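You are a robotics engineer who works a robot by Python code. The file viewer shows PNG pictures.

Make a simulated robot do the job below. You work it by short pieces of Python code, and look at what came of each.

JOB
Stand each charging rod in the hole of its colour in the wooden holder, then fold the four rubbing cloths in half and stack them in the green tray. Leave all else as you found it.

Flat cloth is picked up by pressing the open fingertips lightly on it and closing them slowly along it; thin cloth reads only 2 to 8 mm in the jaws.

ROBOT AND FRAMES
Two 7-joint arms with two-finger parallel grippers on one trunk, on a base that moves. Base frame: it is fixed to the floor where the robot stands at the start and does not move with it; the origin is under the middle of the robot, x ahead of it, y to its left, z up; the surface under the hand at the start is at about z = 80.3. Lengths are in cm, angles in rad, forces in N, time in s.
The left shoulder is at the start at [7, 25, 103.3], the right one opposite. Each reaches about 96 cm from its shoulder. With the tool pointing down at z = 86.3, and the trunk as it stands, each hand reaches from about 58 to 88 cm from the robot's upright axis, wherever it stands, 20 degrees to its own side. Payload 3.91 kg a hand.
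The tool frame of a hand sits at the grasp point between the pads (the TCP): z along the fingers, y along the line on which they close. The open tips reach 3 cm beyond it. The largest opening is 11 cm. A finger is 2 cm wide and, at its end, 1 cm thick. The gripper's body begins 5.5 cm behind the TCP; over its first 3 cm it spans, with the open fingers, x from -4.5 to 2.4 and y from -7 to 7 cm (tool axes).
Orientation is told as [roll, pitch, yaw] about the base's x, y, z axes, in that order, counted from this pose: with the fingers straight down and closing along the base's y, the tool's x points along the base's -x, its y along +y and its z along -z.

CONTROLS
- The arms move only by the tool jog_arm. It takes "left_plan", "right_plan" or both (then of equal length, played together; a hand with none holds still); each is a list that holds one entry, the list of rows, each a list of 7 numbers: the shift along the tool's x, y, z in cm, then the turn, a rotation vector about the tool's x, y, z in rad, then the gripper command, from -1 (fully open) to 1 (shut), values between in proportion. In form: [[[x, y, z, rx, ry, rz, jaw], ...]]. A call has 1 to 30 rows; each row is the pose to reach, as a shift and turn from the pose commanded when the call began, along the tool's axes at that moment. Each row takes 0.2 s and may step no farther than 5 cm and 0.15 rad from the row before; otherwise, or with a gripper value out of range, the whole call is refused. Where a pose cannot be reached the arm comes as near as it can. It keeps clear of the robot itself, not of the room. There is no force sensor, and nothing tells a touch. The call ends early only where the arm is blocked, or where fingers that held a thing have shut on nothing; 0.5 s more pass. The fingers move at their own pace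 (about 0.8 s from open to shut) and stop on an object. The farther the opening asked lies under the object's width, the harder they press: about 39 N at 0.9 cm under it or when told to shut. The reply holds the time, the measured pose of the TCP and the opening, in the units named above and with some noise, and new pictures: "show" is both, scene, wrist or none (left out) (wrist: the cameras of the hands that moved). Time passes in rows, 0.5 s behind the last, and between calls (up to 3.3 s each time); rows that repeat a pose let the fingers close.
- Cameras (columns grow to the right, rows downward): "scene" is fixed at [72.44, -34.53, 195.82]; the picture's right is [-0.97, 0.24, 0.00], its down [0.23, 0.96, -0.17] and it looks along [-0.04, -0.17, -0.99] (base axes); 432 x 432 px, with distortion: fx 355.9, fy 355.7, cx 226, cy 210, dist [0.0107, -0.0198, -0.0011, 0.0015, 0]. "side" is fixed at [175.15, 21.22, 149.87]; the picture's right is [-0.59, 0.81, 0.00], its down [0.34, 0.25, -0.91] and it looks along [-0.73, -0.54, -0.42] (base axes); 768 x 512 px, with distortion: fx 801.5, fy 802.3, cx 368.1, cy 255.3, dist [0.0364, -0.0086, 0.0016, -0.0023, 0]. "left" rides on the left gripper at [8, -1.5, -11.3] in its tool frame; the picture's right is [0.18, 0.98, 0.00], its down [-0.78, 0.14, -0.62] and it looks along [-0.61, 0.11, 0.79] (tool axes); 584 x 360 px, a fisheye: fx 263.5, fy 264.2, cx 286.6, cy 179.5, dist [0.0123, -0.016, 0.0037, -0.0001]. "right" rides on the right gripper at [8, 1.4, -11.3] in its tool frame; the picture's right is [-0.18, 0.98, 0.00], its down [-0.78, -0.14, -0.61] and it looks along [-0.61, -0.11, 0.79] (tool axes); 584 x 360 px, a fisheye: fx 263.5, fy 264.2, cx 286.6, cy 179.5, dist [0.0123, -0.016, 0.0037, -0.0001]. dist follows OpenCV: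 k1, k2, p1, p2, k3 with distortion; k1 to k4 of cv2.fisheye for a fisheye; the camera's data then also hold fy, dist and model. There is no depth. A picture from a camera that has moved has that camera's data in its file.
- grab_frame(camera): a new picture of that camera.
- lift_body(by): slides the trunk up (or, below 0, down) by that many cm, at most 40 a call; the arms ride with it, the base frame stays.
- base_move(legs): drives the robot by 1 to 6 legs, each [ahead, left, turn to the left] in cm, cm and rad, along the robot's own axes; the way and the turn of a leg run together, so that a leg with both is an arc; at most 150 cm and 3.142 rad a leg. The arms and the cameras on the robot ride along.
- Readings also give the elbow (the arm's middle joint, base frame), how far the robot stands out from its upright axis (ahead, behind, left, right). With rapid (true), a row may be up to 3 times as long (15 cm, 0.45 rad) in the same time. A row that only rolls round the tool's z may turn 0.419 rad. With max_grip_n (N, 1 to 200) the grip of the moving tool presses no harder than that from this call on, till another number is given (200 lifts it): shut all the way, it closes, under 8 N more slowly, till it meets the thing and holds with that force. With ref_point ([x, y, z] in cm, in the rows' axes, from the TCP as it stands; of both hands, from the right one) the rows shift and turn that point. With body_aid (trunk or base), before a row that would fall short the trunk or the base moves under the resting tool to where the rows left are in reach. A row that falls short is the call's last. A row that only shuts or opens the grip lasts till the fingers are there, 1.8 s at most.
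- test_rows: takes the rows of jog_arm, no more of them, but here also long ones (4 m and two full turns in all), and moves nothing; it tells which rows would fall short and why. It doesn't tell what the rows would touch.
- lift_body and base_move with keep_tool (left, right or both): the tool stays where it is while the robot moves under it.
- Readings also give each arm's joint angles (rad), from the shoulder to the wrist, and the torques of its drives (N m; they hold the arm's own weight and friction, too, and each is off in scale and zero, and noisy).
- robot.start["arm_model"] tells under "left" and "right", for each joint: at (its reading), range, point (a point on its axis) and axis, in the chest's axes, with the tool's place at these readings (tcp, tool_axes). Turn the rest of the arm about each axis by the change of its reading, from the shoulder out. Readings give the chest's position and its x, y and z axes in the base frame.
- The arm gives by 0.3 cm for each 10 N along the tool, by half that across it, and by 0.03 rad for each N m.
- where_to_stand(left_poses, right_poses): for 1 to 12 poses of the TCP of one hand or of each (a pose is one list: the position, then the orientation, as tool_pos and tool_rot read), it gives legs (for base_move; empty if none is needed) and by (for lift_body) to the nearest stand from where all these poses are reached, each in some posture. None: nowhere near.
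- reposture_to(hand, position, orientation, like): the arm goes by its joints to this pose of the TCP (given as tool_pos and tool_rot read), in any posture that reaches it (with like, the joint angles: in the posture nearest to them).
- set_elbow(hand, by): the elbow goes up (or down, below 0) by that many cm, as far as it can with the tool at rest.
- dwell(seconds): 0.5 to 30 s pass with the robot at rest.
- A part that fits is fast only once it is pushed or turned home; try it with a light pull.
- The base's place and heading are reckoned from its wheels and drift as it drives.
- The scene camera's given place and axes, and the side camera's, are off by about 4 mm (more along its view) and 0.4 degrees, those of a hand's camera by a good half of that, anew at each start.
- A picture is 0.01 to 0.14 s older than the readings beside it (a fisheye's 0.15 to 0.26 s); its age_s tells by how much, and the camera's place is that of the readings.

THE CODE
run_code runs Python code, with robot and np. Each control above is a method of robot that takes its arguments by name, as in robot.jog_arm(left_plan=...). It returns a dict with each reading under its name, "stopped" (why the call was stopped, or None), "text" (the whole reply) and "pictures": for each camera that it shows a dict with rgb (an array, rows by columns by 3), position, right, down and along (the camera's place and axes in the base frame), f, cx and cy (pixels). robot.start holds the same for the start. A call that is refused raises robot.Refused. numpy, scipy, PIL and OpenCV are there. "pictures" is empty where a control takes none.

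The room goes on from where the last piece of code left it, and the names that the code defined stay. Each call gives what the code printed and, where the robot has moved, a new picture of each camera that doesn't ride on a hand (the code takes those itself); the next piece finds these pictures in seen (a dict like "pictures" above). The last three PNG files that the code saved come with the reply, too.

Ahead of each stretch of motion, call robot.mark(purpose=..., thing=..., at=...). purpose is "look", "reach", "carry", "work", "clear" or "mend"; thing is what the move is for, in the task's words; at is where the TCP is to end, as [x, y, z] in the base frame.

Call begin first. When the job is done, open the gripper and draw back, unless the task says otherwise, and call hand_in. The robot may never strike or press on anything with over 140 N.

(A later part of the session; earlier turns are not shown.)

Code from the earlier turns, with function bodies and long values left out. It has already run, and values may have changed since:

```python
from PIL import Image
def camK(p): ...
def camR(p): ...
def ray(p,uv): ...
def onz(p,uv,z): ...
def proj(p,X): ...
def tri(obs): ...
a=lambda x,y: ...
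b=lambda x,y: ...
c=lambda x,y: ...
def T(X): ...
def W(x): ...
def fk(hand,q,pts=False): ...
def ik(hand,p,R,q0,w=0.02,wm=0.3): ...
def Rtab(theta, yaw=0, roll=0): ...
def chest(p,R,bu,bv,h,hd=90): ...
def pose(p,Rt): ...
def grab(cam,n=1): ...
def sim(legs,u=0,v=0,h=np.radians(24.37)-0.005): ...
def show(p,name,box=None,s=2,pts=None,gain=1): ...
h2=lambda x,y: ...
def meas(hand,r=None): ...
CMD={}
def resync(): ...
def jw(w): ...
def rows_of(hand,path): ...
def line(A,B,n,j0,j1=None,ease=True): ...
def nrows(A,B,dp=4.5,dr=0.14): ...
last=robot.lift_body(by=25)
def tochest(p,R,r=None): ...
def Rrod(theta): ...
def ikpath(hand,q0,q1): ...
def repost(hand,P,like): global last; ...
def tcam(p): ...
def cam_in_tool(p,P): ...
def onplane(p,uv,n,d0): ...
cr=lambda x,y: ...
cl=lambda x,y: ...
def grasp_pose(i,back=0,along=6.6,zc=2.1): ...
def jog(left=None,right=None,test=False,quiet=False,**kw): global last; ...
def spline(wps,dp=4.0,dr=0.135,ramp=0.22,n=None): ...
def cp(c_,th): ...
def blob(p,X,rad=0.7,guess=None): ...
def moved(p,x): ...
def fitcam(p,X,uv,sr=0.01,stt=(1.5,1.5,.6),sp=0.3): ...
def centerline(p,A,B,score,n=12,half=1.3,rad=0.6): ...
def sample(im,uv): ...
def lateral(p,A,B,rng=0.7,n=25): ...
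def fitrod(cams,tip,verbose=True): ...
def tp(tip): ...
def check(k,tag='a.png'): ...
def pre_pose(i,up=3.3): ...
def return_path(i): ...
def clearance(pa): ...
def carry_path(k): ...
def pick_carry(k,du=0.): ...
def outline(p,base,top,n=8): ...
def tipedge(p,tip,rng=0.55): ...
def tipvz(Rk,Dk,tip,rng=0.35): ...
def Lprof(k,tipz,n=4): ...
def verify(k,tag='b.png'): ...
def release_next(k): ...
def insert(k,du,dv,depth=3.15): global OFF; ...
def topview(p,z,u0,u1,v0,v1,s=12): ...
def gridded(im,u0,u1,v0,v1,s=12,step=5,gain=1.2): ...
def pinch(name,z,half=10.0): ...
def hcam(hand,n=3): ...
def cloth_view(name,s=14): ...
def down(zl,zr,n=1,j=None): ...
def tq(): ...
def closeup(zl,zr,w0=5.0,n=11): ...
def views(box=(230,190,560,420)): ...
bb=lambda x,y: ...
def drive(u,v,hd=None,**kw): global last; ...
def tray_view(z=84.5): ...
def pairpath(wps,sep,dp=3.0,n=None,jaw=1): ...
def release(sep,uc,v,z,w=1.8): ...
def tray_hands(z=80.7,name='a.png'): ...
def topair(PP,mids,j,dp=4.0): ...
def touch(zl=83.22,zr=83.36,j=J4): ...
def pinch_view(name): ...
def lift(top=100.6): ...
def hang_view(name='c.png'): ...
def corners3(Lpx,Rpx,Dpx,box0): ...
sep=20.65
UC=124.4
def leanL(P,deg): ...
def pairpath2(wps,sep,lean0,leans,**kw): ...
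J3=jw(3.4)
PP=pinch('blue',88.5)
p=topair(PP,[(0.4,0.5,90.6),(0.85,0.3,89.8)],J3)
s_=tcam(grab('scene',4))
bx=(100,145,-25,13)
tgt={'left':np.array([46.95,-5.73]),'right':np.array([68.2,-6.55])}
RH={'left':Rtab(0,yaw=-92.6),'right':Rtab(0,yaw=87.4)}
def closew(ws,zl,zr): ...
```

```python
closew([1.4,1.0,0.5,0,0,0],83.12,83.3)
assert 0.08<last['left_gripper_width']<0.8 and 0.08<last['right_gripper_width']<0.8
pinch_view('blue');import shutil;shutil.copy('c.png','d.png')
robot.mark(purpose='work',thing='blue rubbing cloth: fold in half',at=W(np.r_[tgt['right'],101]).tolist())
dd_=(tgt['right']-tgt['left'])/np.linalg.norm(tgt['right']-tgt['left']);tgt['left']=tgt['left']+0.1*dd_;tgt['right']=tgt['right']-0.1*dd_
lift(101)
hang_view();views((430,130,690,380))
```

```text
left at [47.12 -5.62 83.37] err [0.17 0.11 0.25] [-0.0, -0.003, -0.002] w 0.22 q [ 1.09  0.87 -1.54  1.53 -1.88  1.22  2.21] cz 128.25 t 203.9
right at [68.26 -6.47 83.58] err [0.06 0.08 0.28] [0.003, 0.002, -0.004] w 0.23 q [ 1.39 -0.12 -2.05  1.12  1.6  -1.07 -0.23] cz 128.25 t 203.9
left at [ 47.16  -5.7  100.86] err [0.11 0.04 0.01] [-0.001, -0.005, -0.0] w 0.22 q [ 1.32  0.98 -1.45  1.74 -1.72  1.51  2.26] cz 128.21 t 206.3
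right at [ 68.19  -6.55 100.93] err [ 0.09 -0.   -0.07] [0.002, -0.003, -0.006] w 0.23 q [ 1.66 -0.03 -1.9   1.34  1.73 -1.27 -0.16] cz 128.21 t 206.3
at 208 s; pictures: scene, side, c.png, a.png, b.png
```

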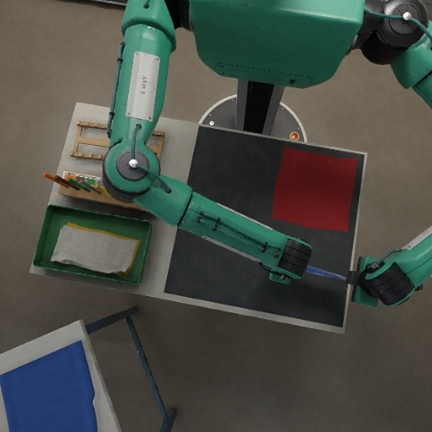

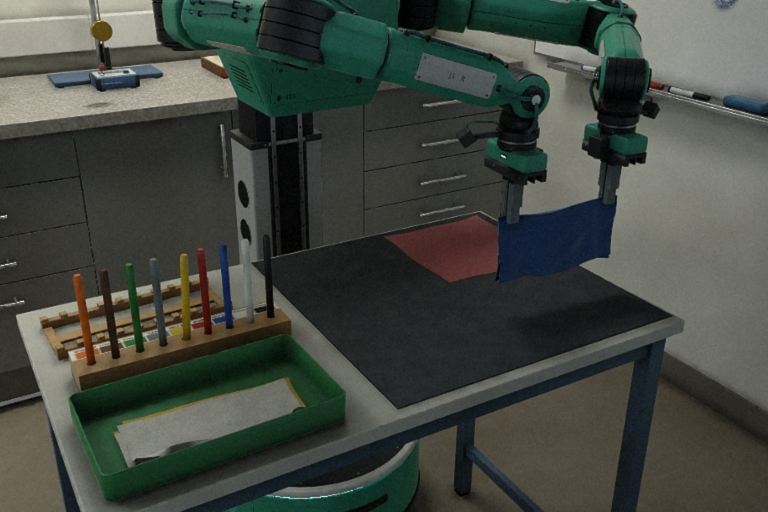

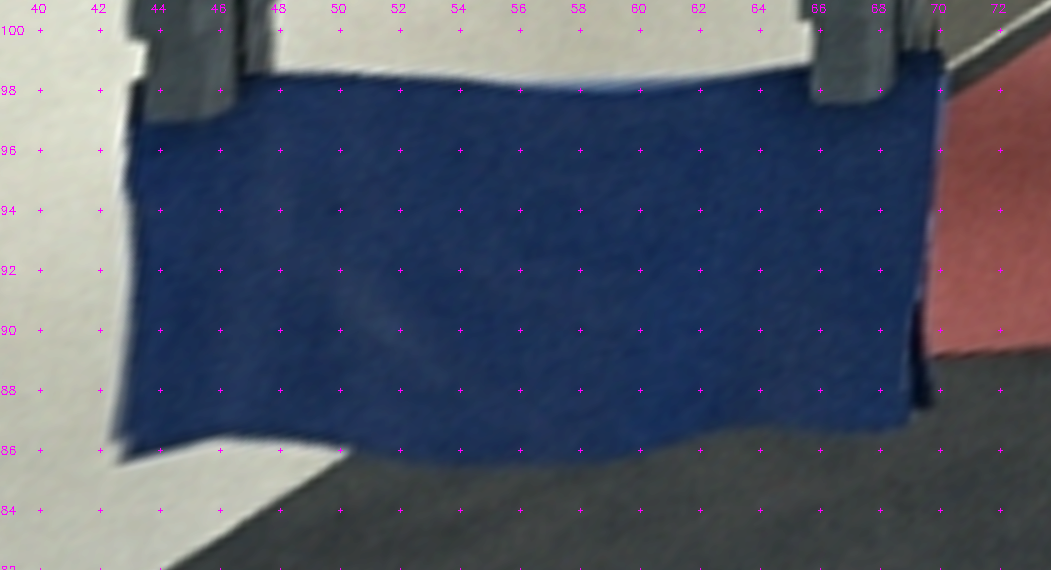

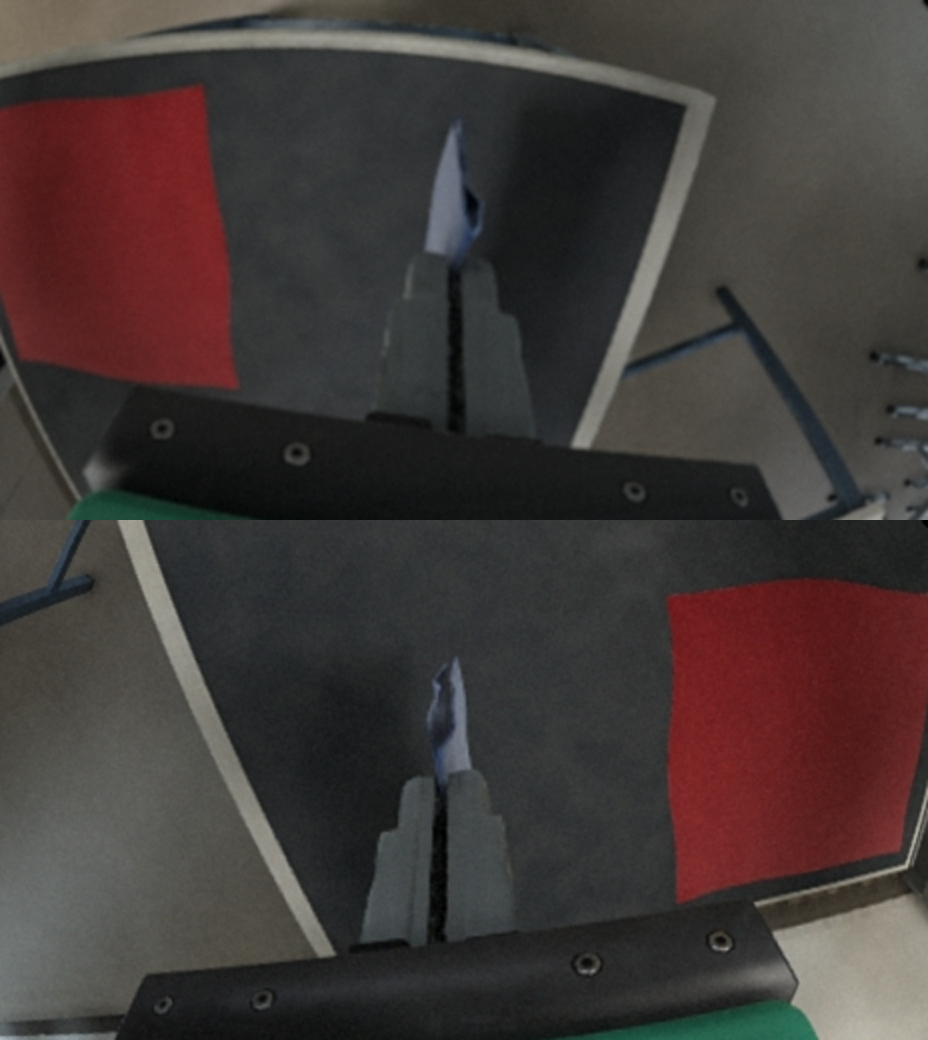

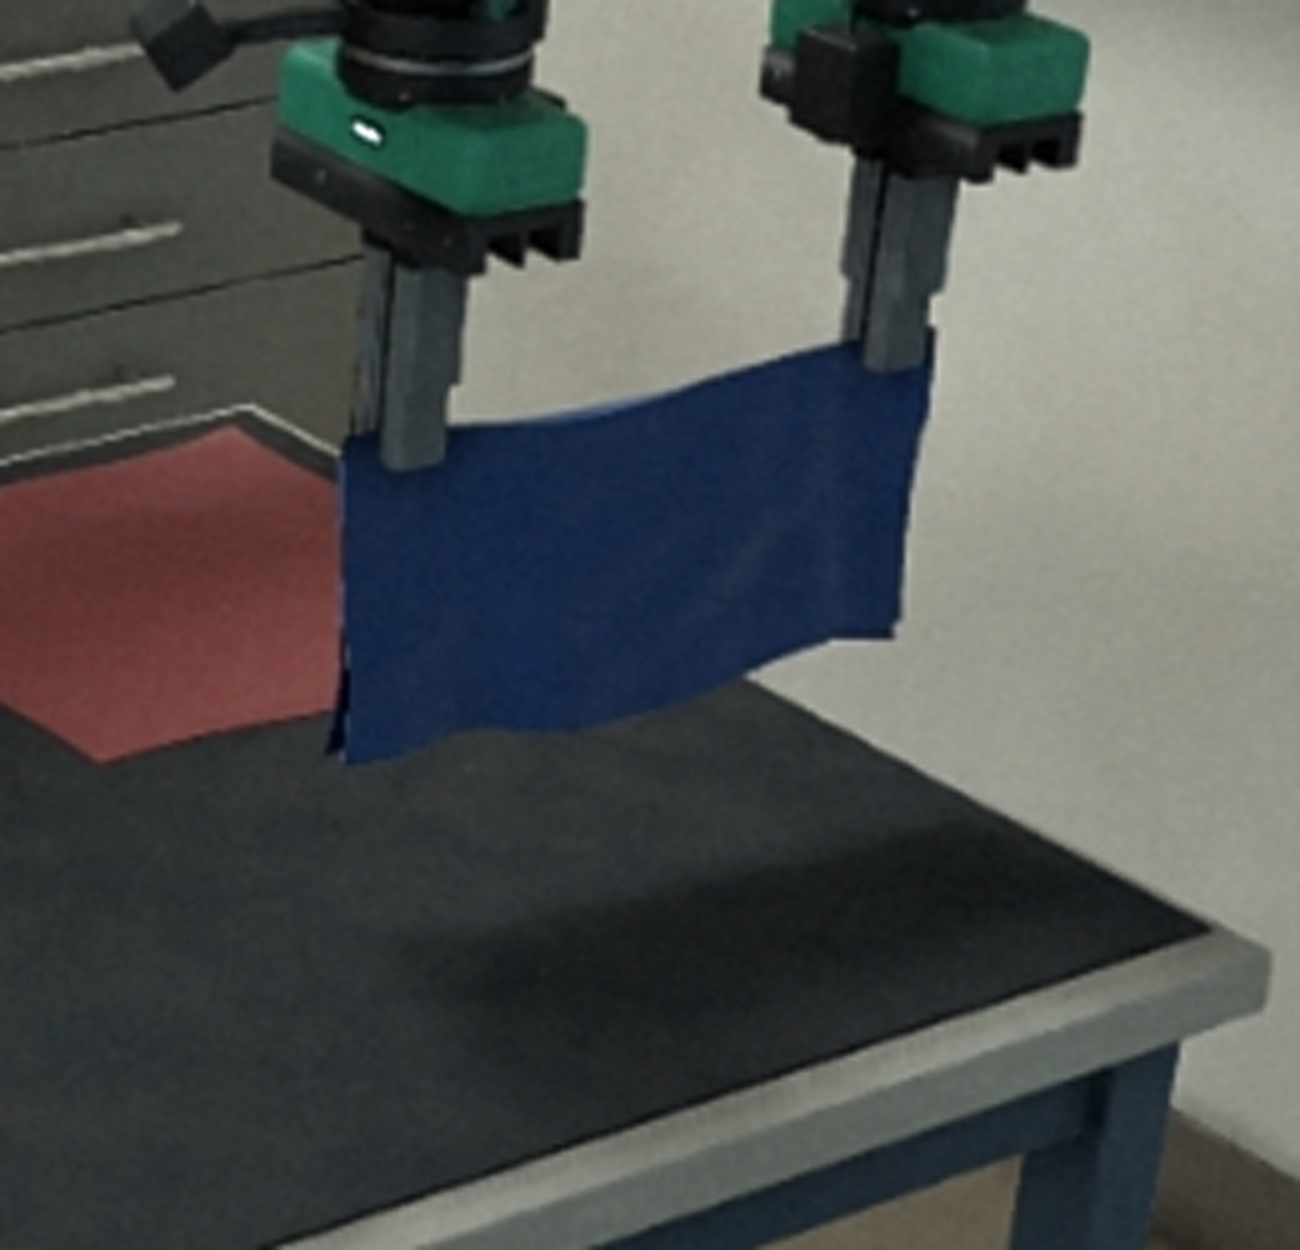

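```python
robot.mark(purpose='carry',thing='blue rubbing cloth',at=W([134.9,4.8,85.6]).tolist())
drive(106.2,-63.2)
def matcheck():
    r_=hcam('right');bx=(88,104,-10,13)
    Image.fromarray(np.hstack([gridded(topview(q,80.4,*bx,s=30),*bx,s=30,step=1,gain=1.5) for q in(r_,WHITE_R)])).save('a.png')
WHITE_R=None
r_=hcam('right');bx=(88,104,-10,13)
Image.fromarray(gridded(topview(r_,80.5,*bx,s=36),*bx,s=36,step=2,gain=1.5)).save('a.png')
```

```text
leg [  0.18 -24.35   0.  ] base [106.23 -63.21] 90.9 None {} 209.7
   left [ 71.36  -4.96 100.74] 0.22
   right [ 92.34  -5.91 100.96] 0.23
at 211 s; pictures: scene, side, a.png
```

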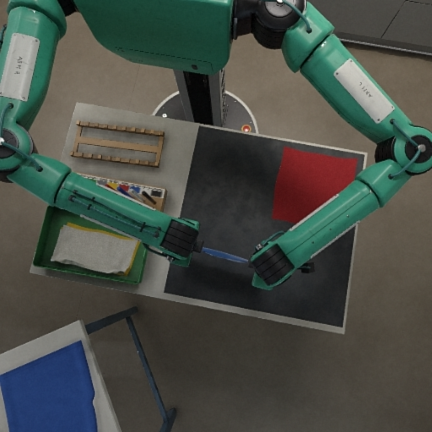

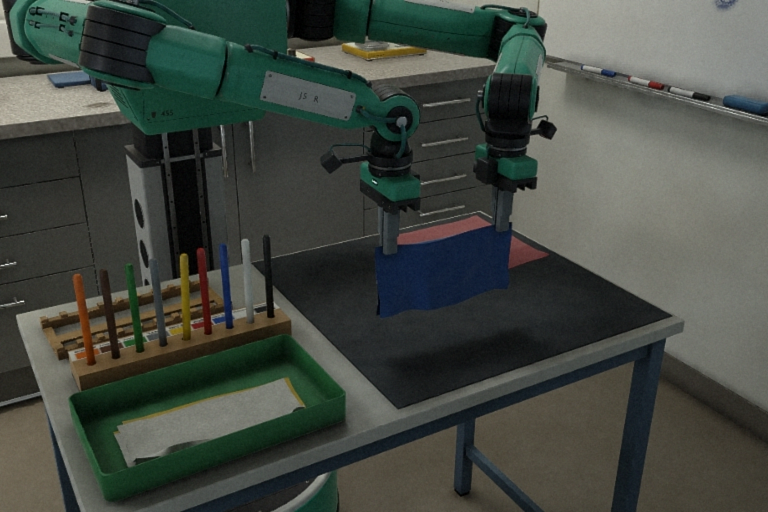

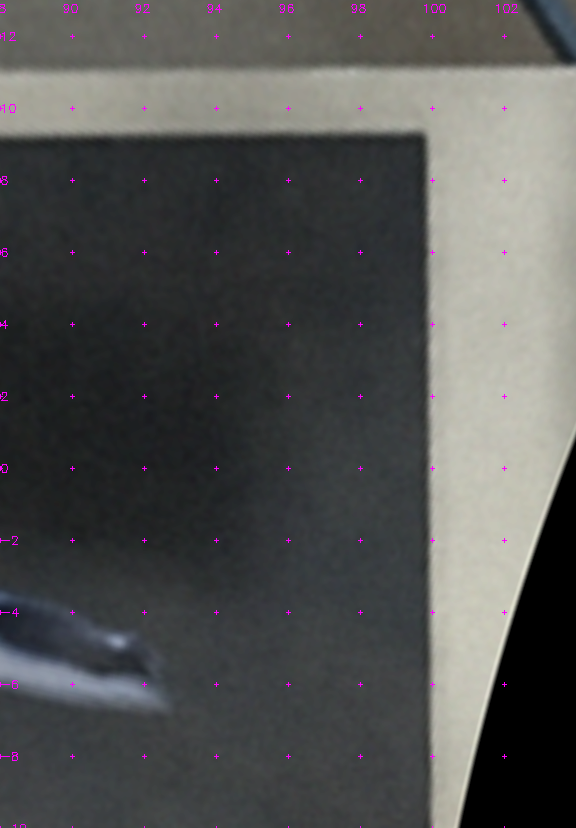

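```python
HOFF={'left':np.array([0,-0.25,-0.15]),'right':np.zeros(3)}
sep=np.linalg.norm(CMD['left'][0]-CMD['right'][0])-0.05;print(sep)
UC=124.2
p1=pairpath([(92,-6.0,101.2,-1.5),(113,-7.2,101.2,0.3),(UC-1.8,-7.7,100.0,0.5),(UC,-7.8,97.5,0.5),(UC,-7.2,95.8,.5),(UC,-5.7,94.2,.5),(UC,-3.6,92.5,.5)],sep,dp=2.8)
print(len(p1['left']),jog(**p1,test=True)['text'])
jog(**p1)
views((40,260,380,500))
```

```text
20.950512365567462
20 every row is in reach
left at [114.08  -3.89  92.66] err [0.36 0.05 0.31] [-0.005, -0.005, -0.006] w 0.22 q [ 1.26  0.06 -1.56  1.29 -1.87  1.47  2.8 ] cz 128.25 t 216.1
right at [135.07  -3.82  92.66] err [ 0.39 -0.31  0.16] [0.002, -0.005, -0.009] w 0.23 q [ 1.64  0.82 -2.11  1.69  1.55 -1.08 -0.69] cz 128.25 t 216.1
at 216 s; pictures: scene, side, a.png, b.png
```

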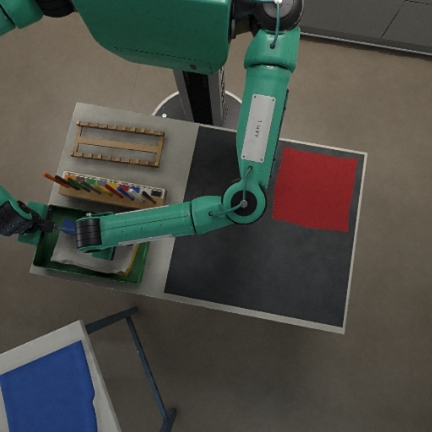

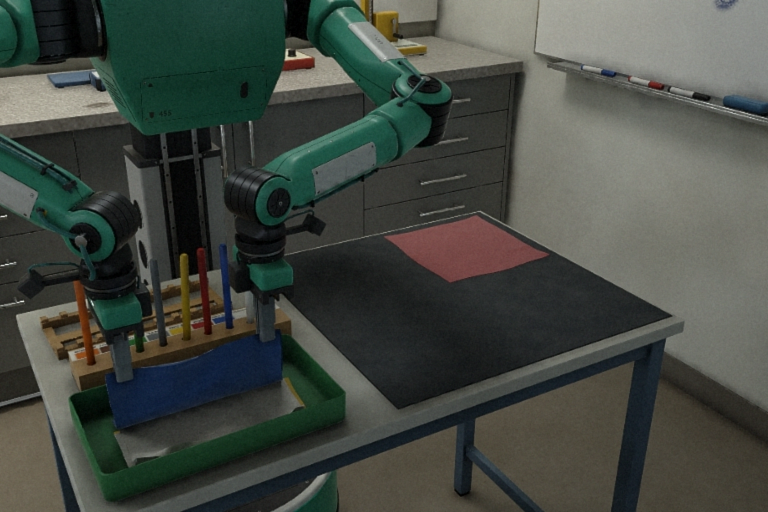

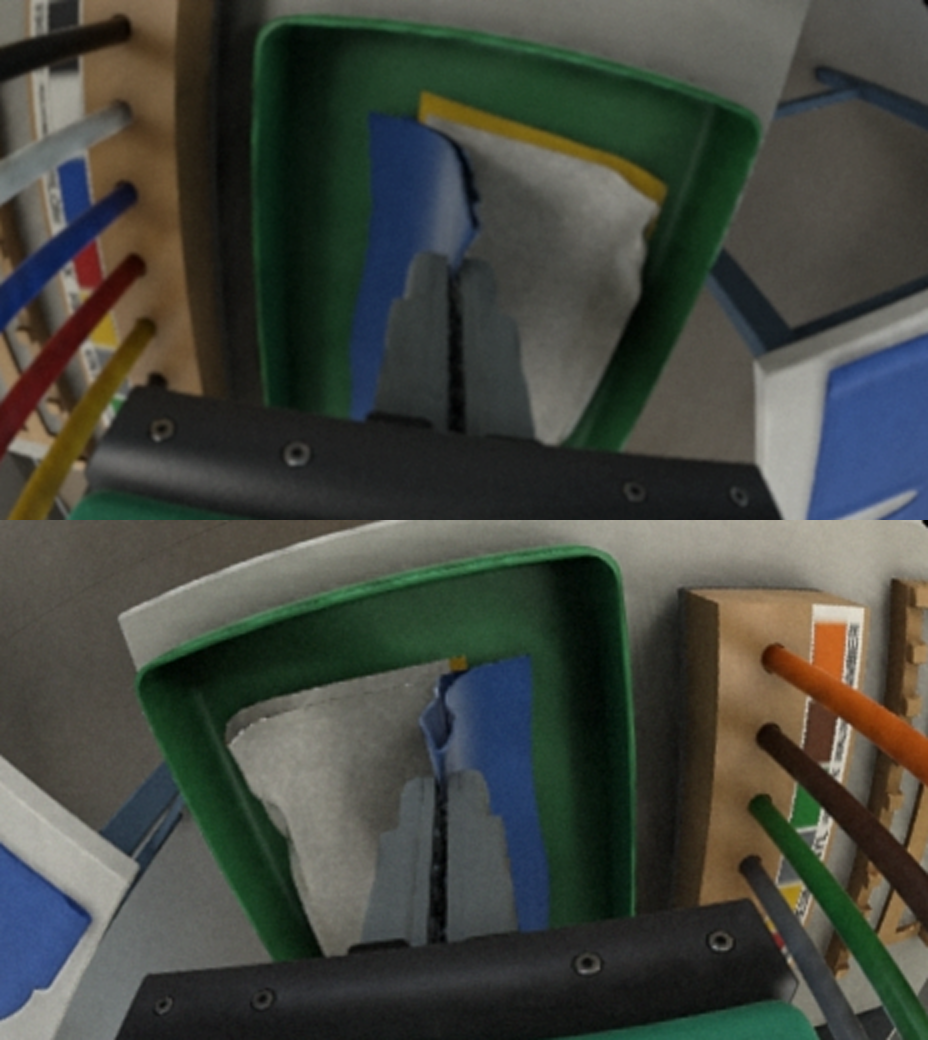

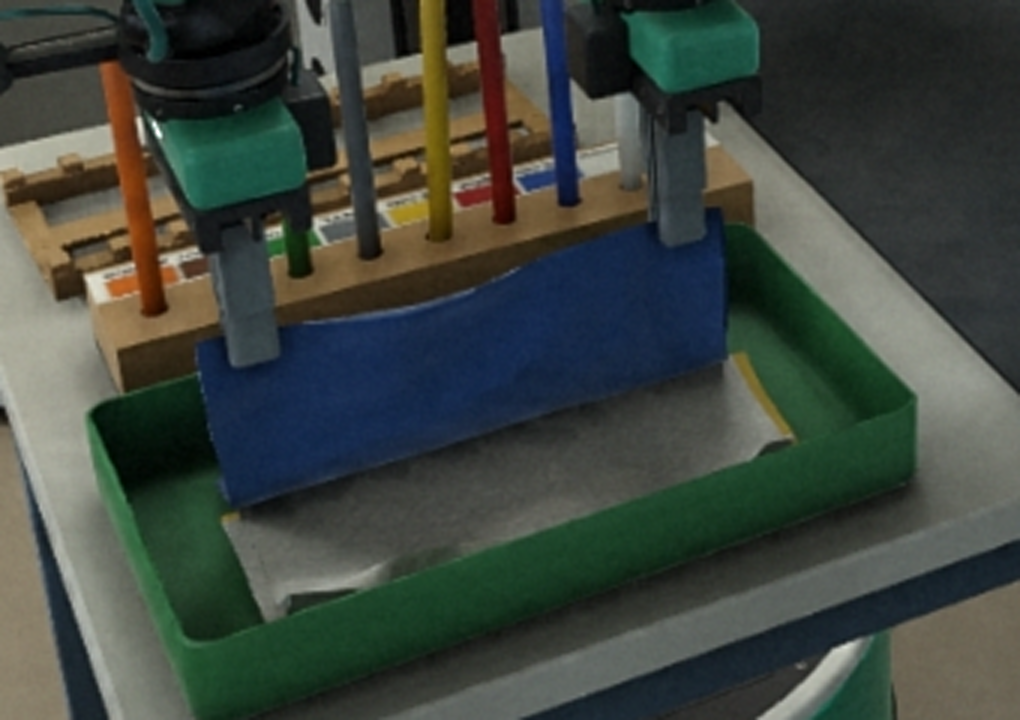

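```python
resync();UC=124.4
def finish(vend,zend,thing,yaw=0.5):
    A=(CMD['left'][0]+CMD['right'][0])/2
    p2=pairpath([(UC,A[1]+(vend-A[1])*s,A[2]+(zend-A[2])*t,yaw) for s,t in((.35,.35),(.7,.72),(.91,.92),(1,1))],sep,dp=1.6)
    jog(**p2)
    views((40,280,380,500));shutil.copy('a.png','d.png')
    robot.mark(purpose='clear',thing=thing,at=W([134.9,4,91]).tolist())
    jog(left=[(*CMD['left'],jw(1.8))]*2,right=[(*CMD['right'],jw(1.8))]*2,quiet=True)
    p=pairpath([(UC,vend+0.1,zend+2.5,yaw,jw(1.8)),(UC-0.7,vend-1,91.2,yaw,jw(1.8))],sep,dp=2.5)
    jog(**p)
finish(4.7,85.7,'blue rubbing cloth')
views((40,280,380,500));tray_hands(81.6,'c.png')
```

```text
left at [113.92   4.37  85.52] err [-0.01  0.01 -0.03] [0.003, 0.002, 0.009] w 0.22 q [ 1.2  -0.11 -1.57  0.79 -1.87  1.34  2.5 ] cz 128.12 t 218.4
right at [134.78   4.86  85.66] err [-0.09  0.07 -0.04] [0.0, -0.003, 0.001] w 0.23 q [ 1.48  0.62 -2.06  1.26  1.66 -1.02 -0.93] cz 128.12 t 218.4
left at [113.2    3.35  91.06] err [-0.02 -0.01  0.01] [0.003, 0.004, 0.009] w 1.82 q [ 1.26 -0.03 -1.55  0.98 -1.85  1.42  2.59] cz 128.12 t 220.6
right at [134.13   3.89  91.15] err [-0.05  0.1  -0.05] [0.0, 0.0, -0.001] w 1.82 q [ 1.57  0.67 -2.06  1.39  1.67 -1.09 -0.87] cz 128.12 t 220.6
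at 221 s; pictures: scene, side, a.png, b.png, c.png
```

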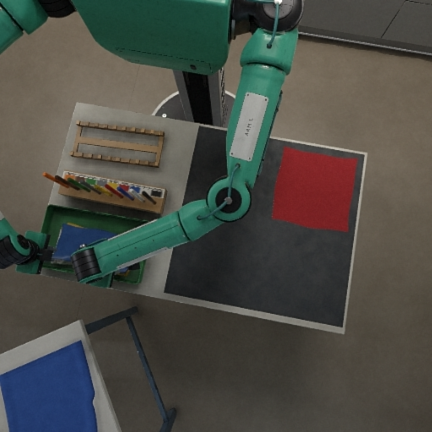

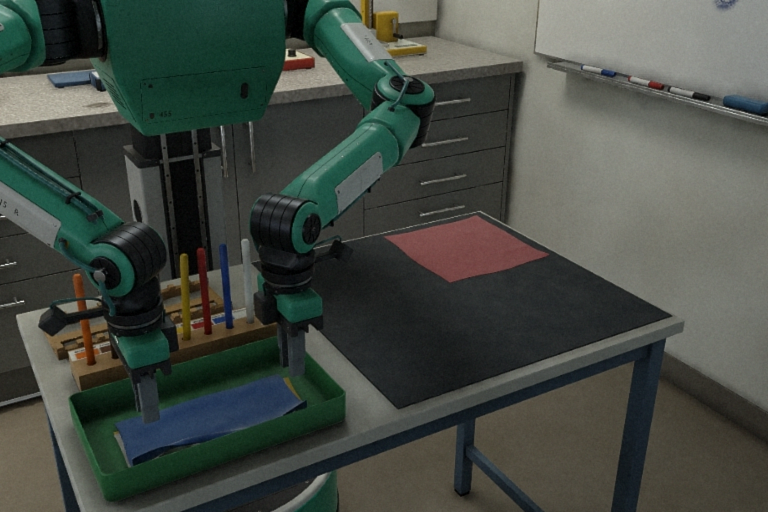

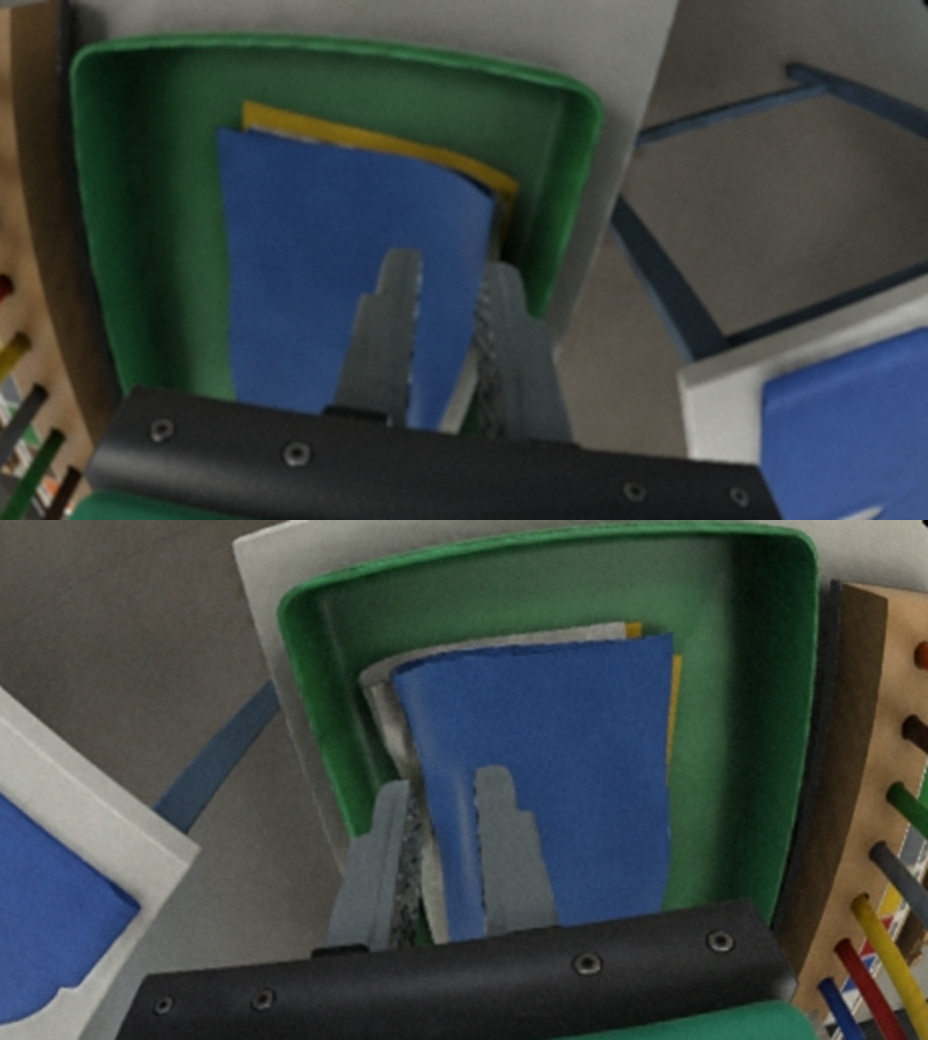

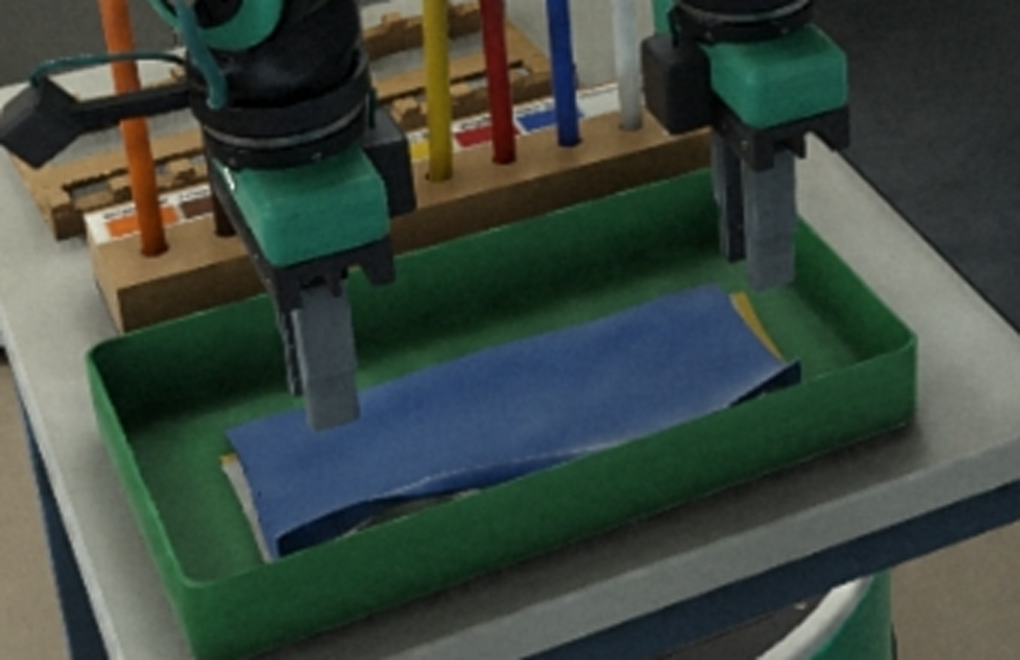

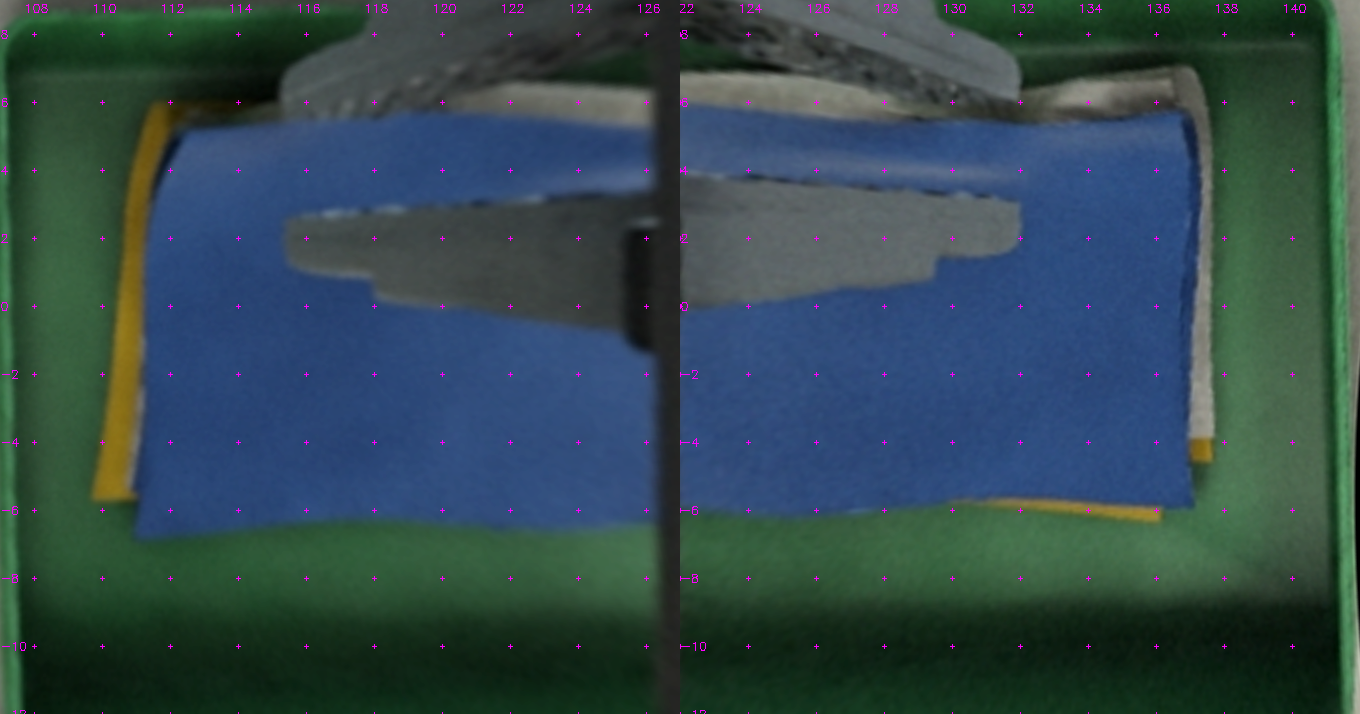

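```python
ODO={'left':np.array([0.45,0.0]),'right':np.array([1.35,0.7])}
robot.mark(purpose='reach',thing='red rubbing cloth',at=W(pinch('red',83.4)['right'][0]).tolist())
drive(83,-71)
resync()
PP=pinch('red',88.5)
p=topair(PP,[(0.4,5,91.2),(0.8,2.5,90.3)],J3)
print(len(p['left']),jog(**p,test=True)['text']);print(np.array([q[0] for q in p['right']]).T)
```

```text
leg [-7.42 23.35  0.  ] base [ 82.75 -71.42] 90.8 None {} 222.8
   left [90.06 -4.42 91.08] 1.82
   right [111.01  -3.96  91.3 ] 1.82
15 every row is in reach
[[109.24 105.45 101.74  98.12  94.57  91.16  87.96  84.94  82.01  79.13  76.23  73.35  70.56  68.64  67.82]
 [ -4.29  -5.43  -6.78  -8.34 -10.08 -12.07 -14.38 -16.91 -19.56 -22.26 -24.93 -27.59 -30.31 -32.24 -33.07]
 [ 91.25  91.24  91.24  91.22  91.2   91.17  91.07  90.93  90.75  90.53  90.28  89.85  89.22  88.72  88.5 ]]
at 223 s; pictures: scene, side
```

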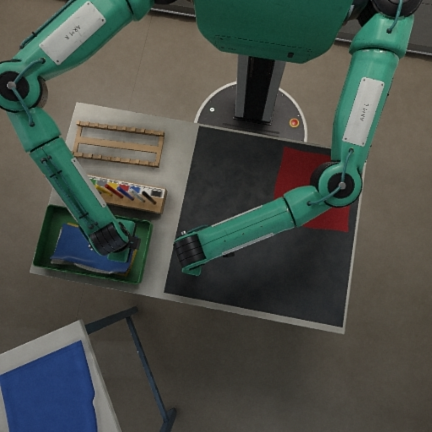

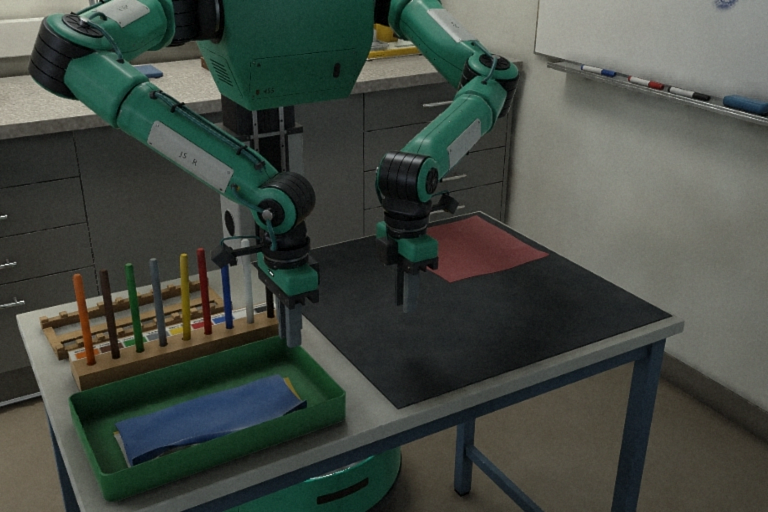

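```python
jog(**p)
cv_=cloth_view('red')
s_=tcam(grab('scene',4));bx=(100,145,-25,13);Image.fromarray(gridded(topview(s_,81.6,*bx,s=20),*bx,s=20)).save('c.png')
```

```text
left at [ 47.04 -33.92  88.44] err [ 0.11  0.01 -0.06] [0.002, -0.002, 0.0] w 3.32 q [ 1.05  1.31 -1.65  2.22 -2.06  1.2   2.57] cz 128.1 t 226.9
right at [ 67.81 -32.98  88.47] err [-0.01  0.09 -0.03] [0.002, 0.002, -0.001] w 3.43 q [ 1.48 -0.13 -2.04  1.7   1.4  -1.13  0.32] cz 128.1 t 226.9
at 227 s; pictures: scene, side, a.png, b.png, c.png
```

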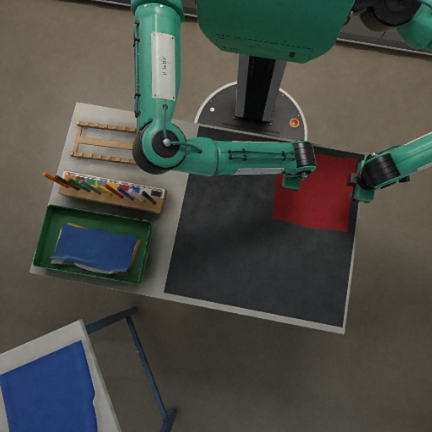

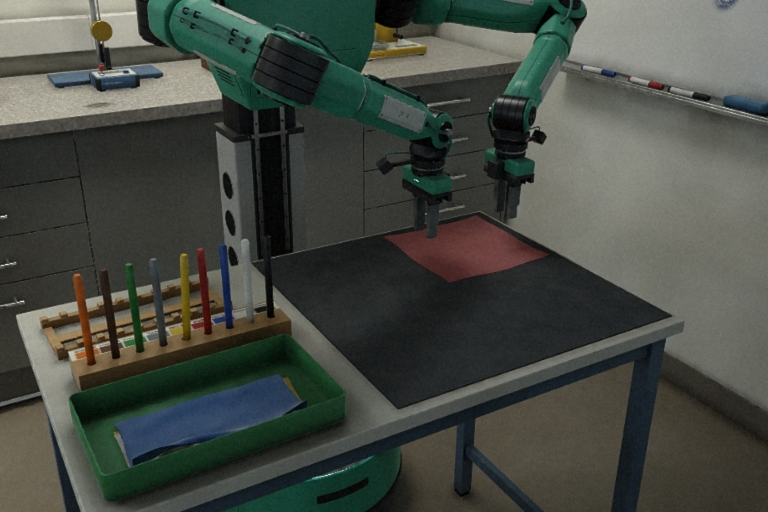

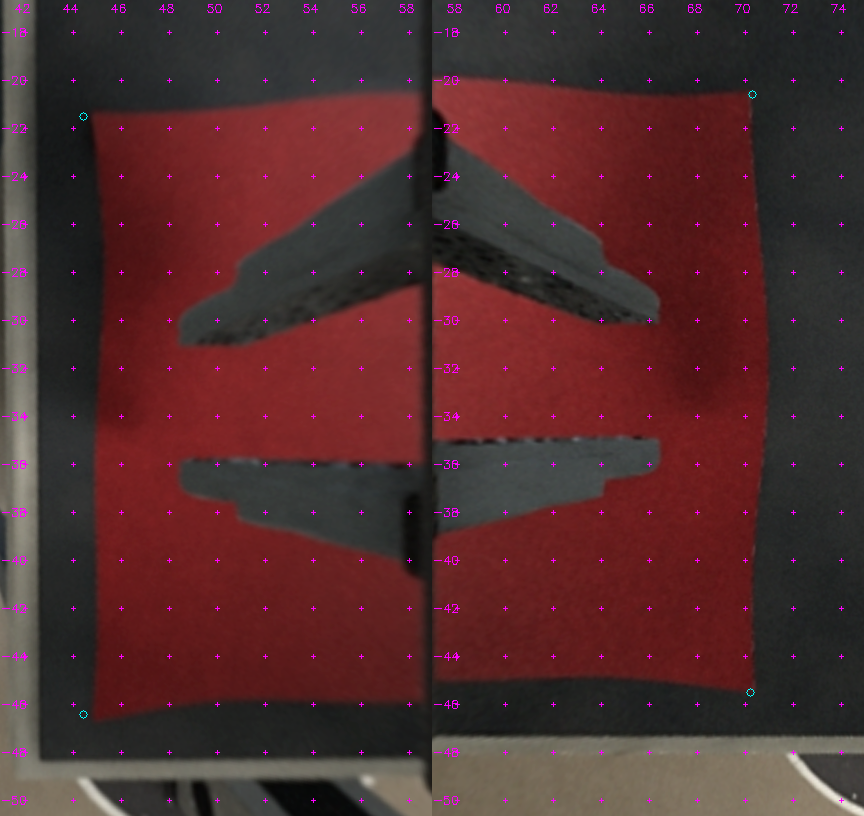

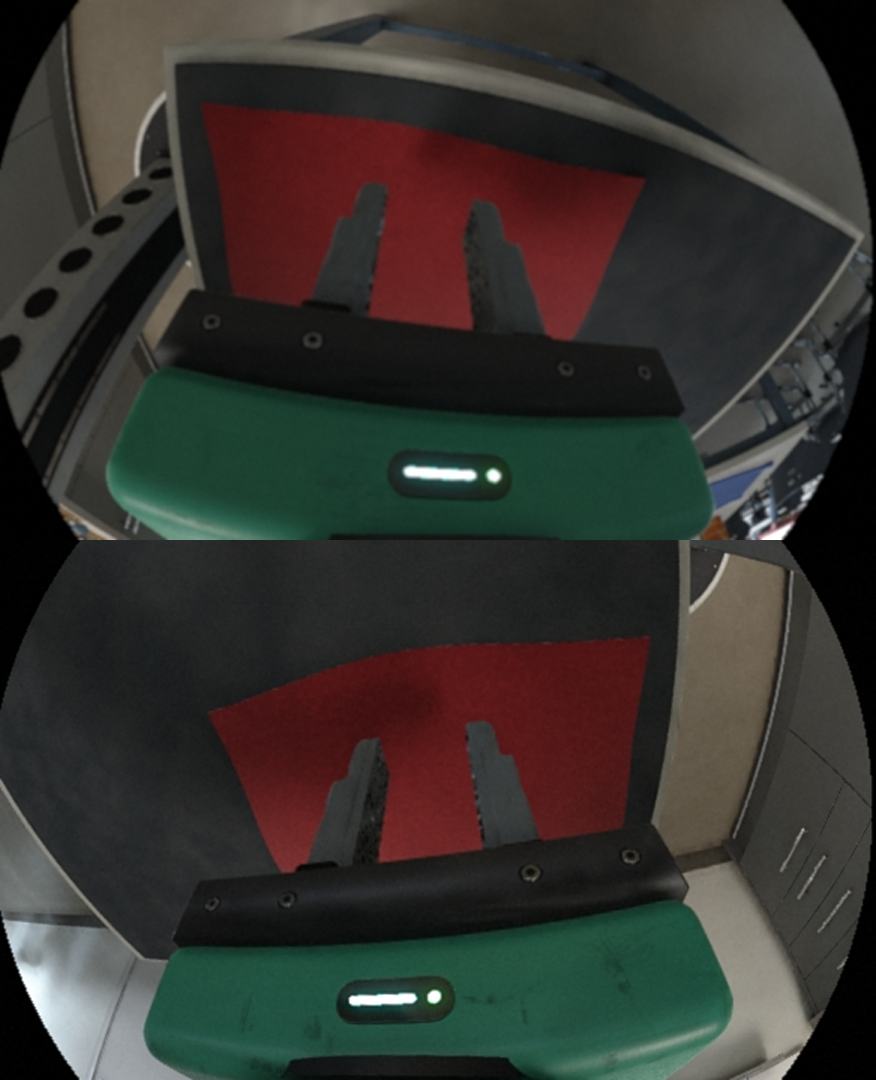

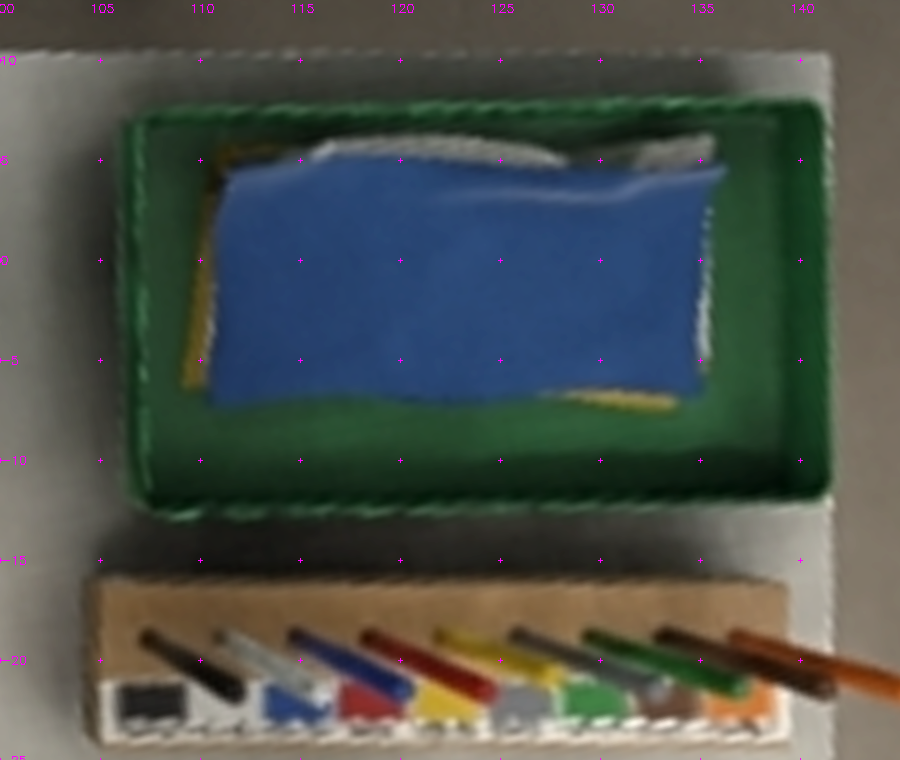

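```python
tgt={'left':np.array([47.4,-33.6]),'right':np.array([68.4,-33.3])}
RH={'left':Rtab(0,yaw=-89.8),'right':Rtab(0,yaw=90.2)}
touch(83.12,83.3,J3)
ez={h:meas(h)[0][2]-CMD[h][0][2] for h in CMD};print(ez)
zl=83.12+float(np.clip(ez['left']-0.26,-0.2,0.2));zr=83.3+float(np.clip(ez['right']-0.26,-0.2,0.2))
assert min(ez.values())>0.05
robot.mark(purpose='work',thing='red rubbing cloth: pinch its middle line',at=W(np.r_[tgt['right'],83.4]).tolist())
closew([3.0,2.6,2.2,1.8],zl,zr)
pinch_view('red');views((360,170,580,310))
```

```text
left at [ 47.46 -33.63  83.36] err [ 0.06 -0.03  0.24] [0.002, 0.002, 0.005] w 3.32 q [ 0.99  1.23 -1.71  2.12 -2.14  1.12  2.6 ] cz 128.2 t 228.5
right at [ 68.41 -33.26  83.45] err [0.01 0.04 0.15] [0.005, 0.0, -0.006] w 3.16 q [ 1.39 -0.14 -2.1   1.63  1.33 -1.09  0.33] cz 128.2 t 228.5
   tq [9.04, 8.6, 6.69, 3.68, 0.11, -0.82, 0.03] [21.47, -2.71, 6.85, 0.64, 0.23, 0.34, -0.18]
{'left': np.float64(0.23999999999999488), 'right': np.float64(0.15000000000000568)}
left at [ 47.54 -33.59  83.34] err [0.14 0.01 0.24] [0.002, 0.004, 0.005] w 1.87 q [ 0.99  1.23 -1.71  2.12 -2.14  1.12  2.6 ] cz 128.2 t 229.4
right at [ 68.39 -33.22  83.42] err [-0.01  0.08  0.23] [0.007, -0.004, -0.006] w 1.8 q [ 1.39 -0.14 -2.1   1.63  1.33 -1.09  0.33] cz 128.2 t 229.4
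at 229 s; pictures: scene, side, c.png, a.png, b.png
```

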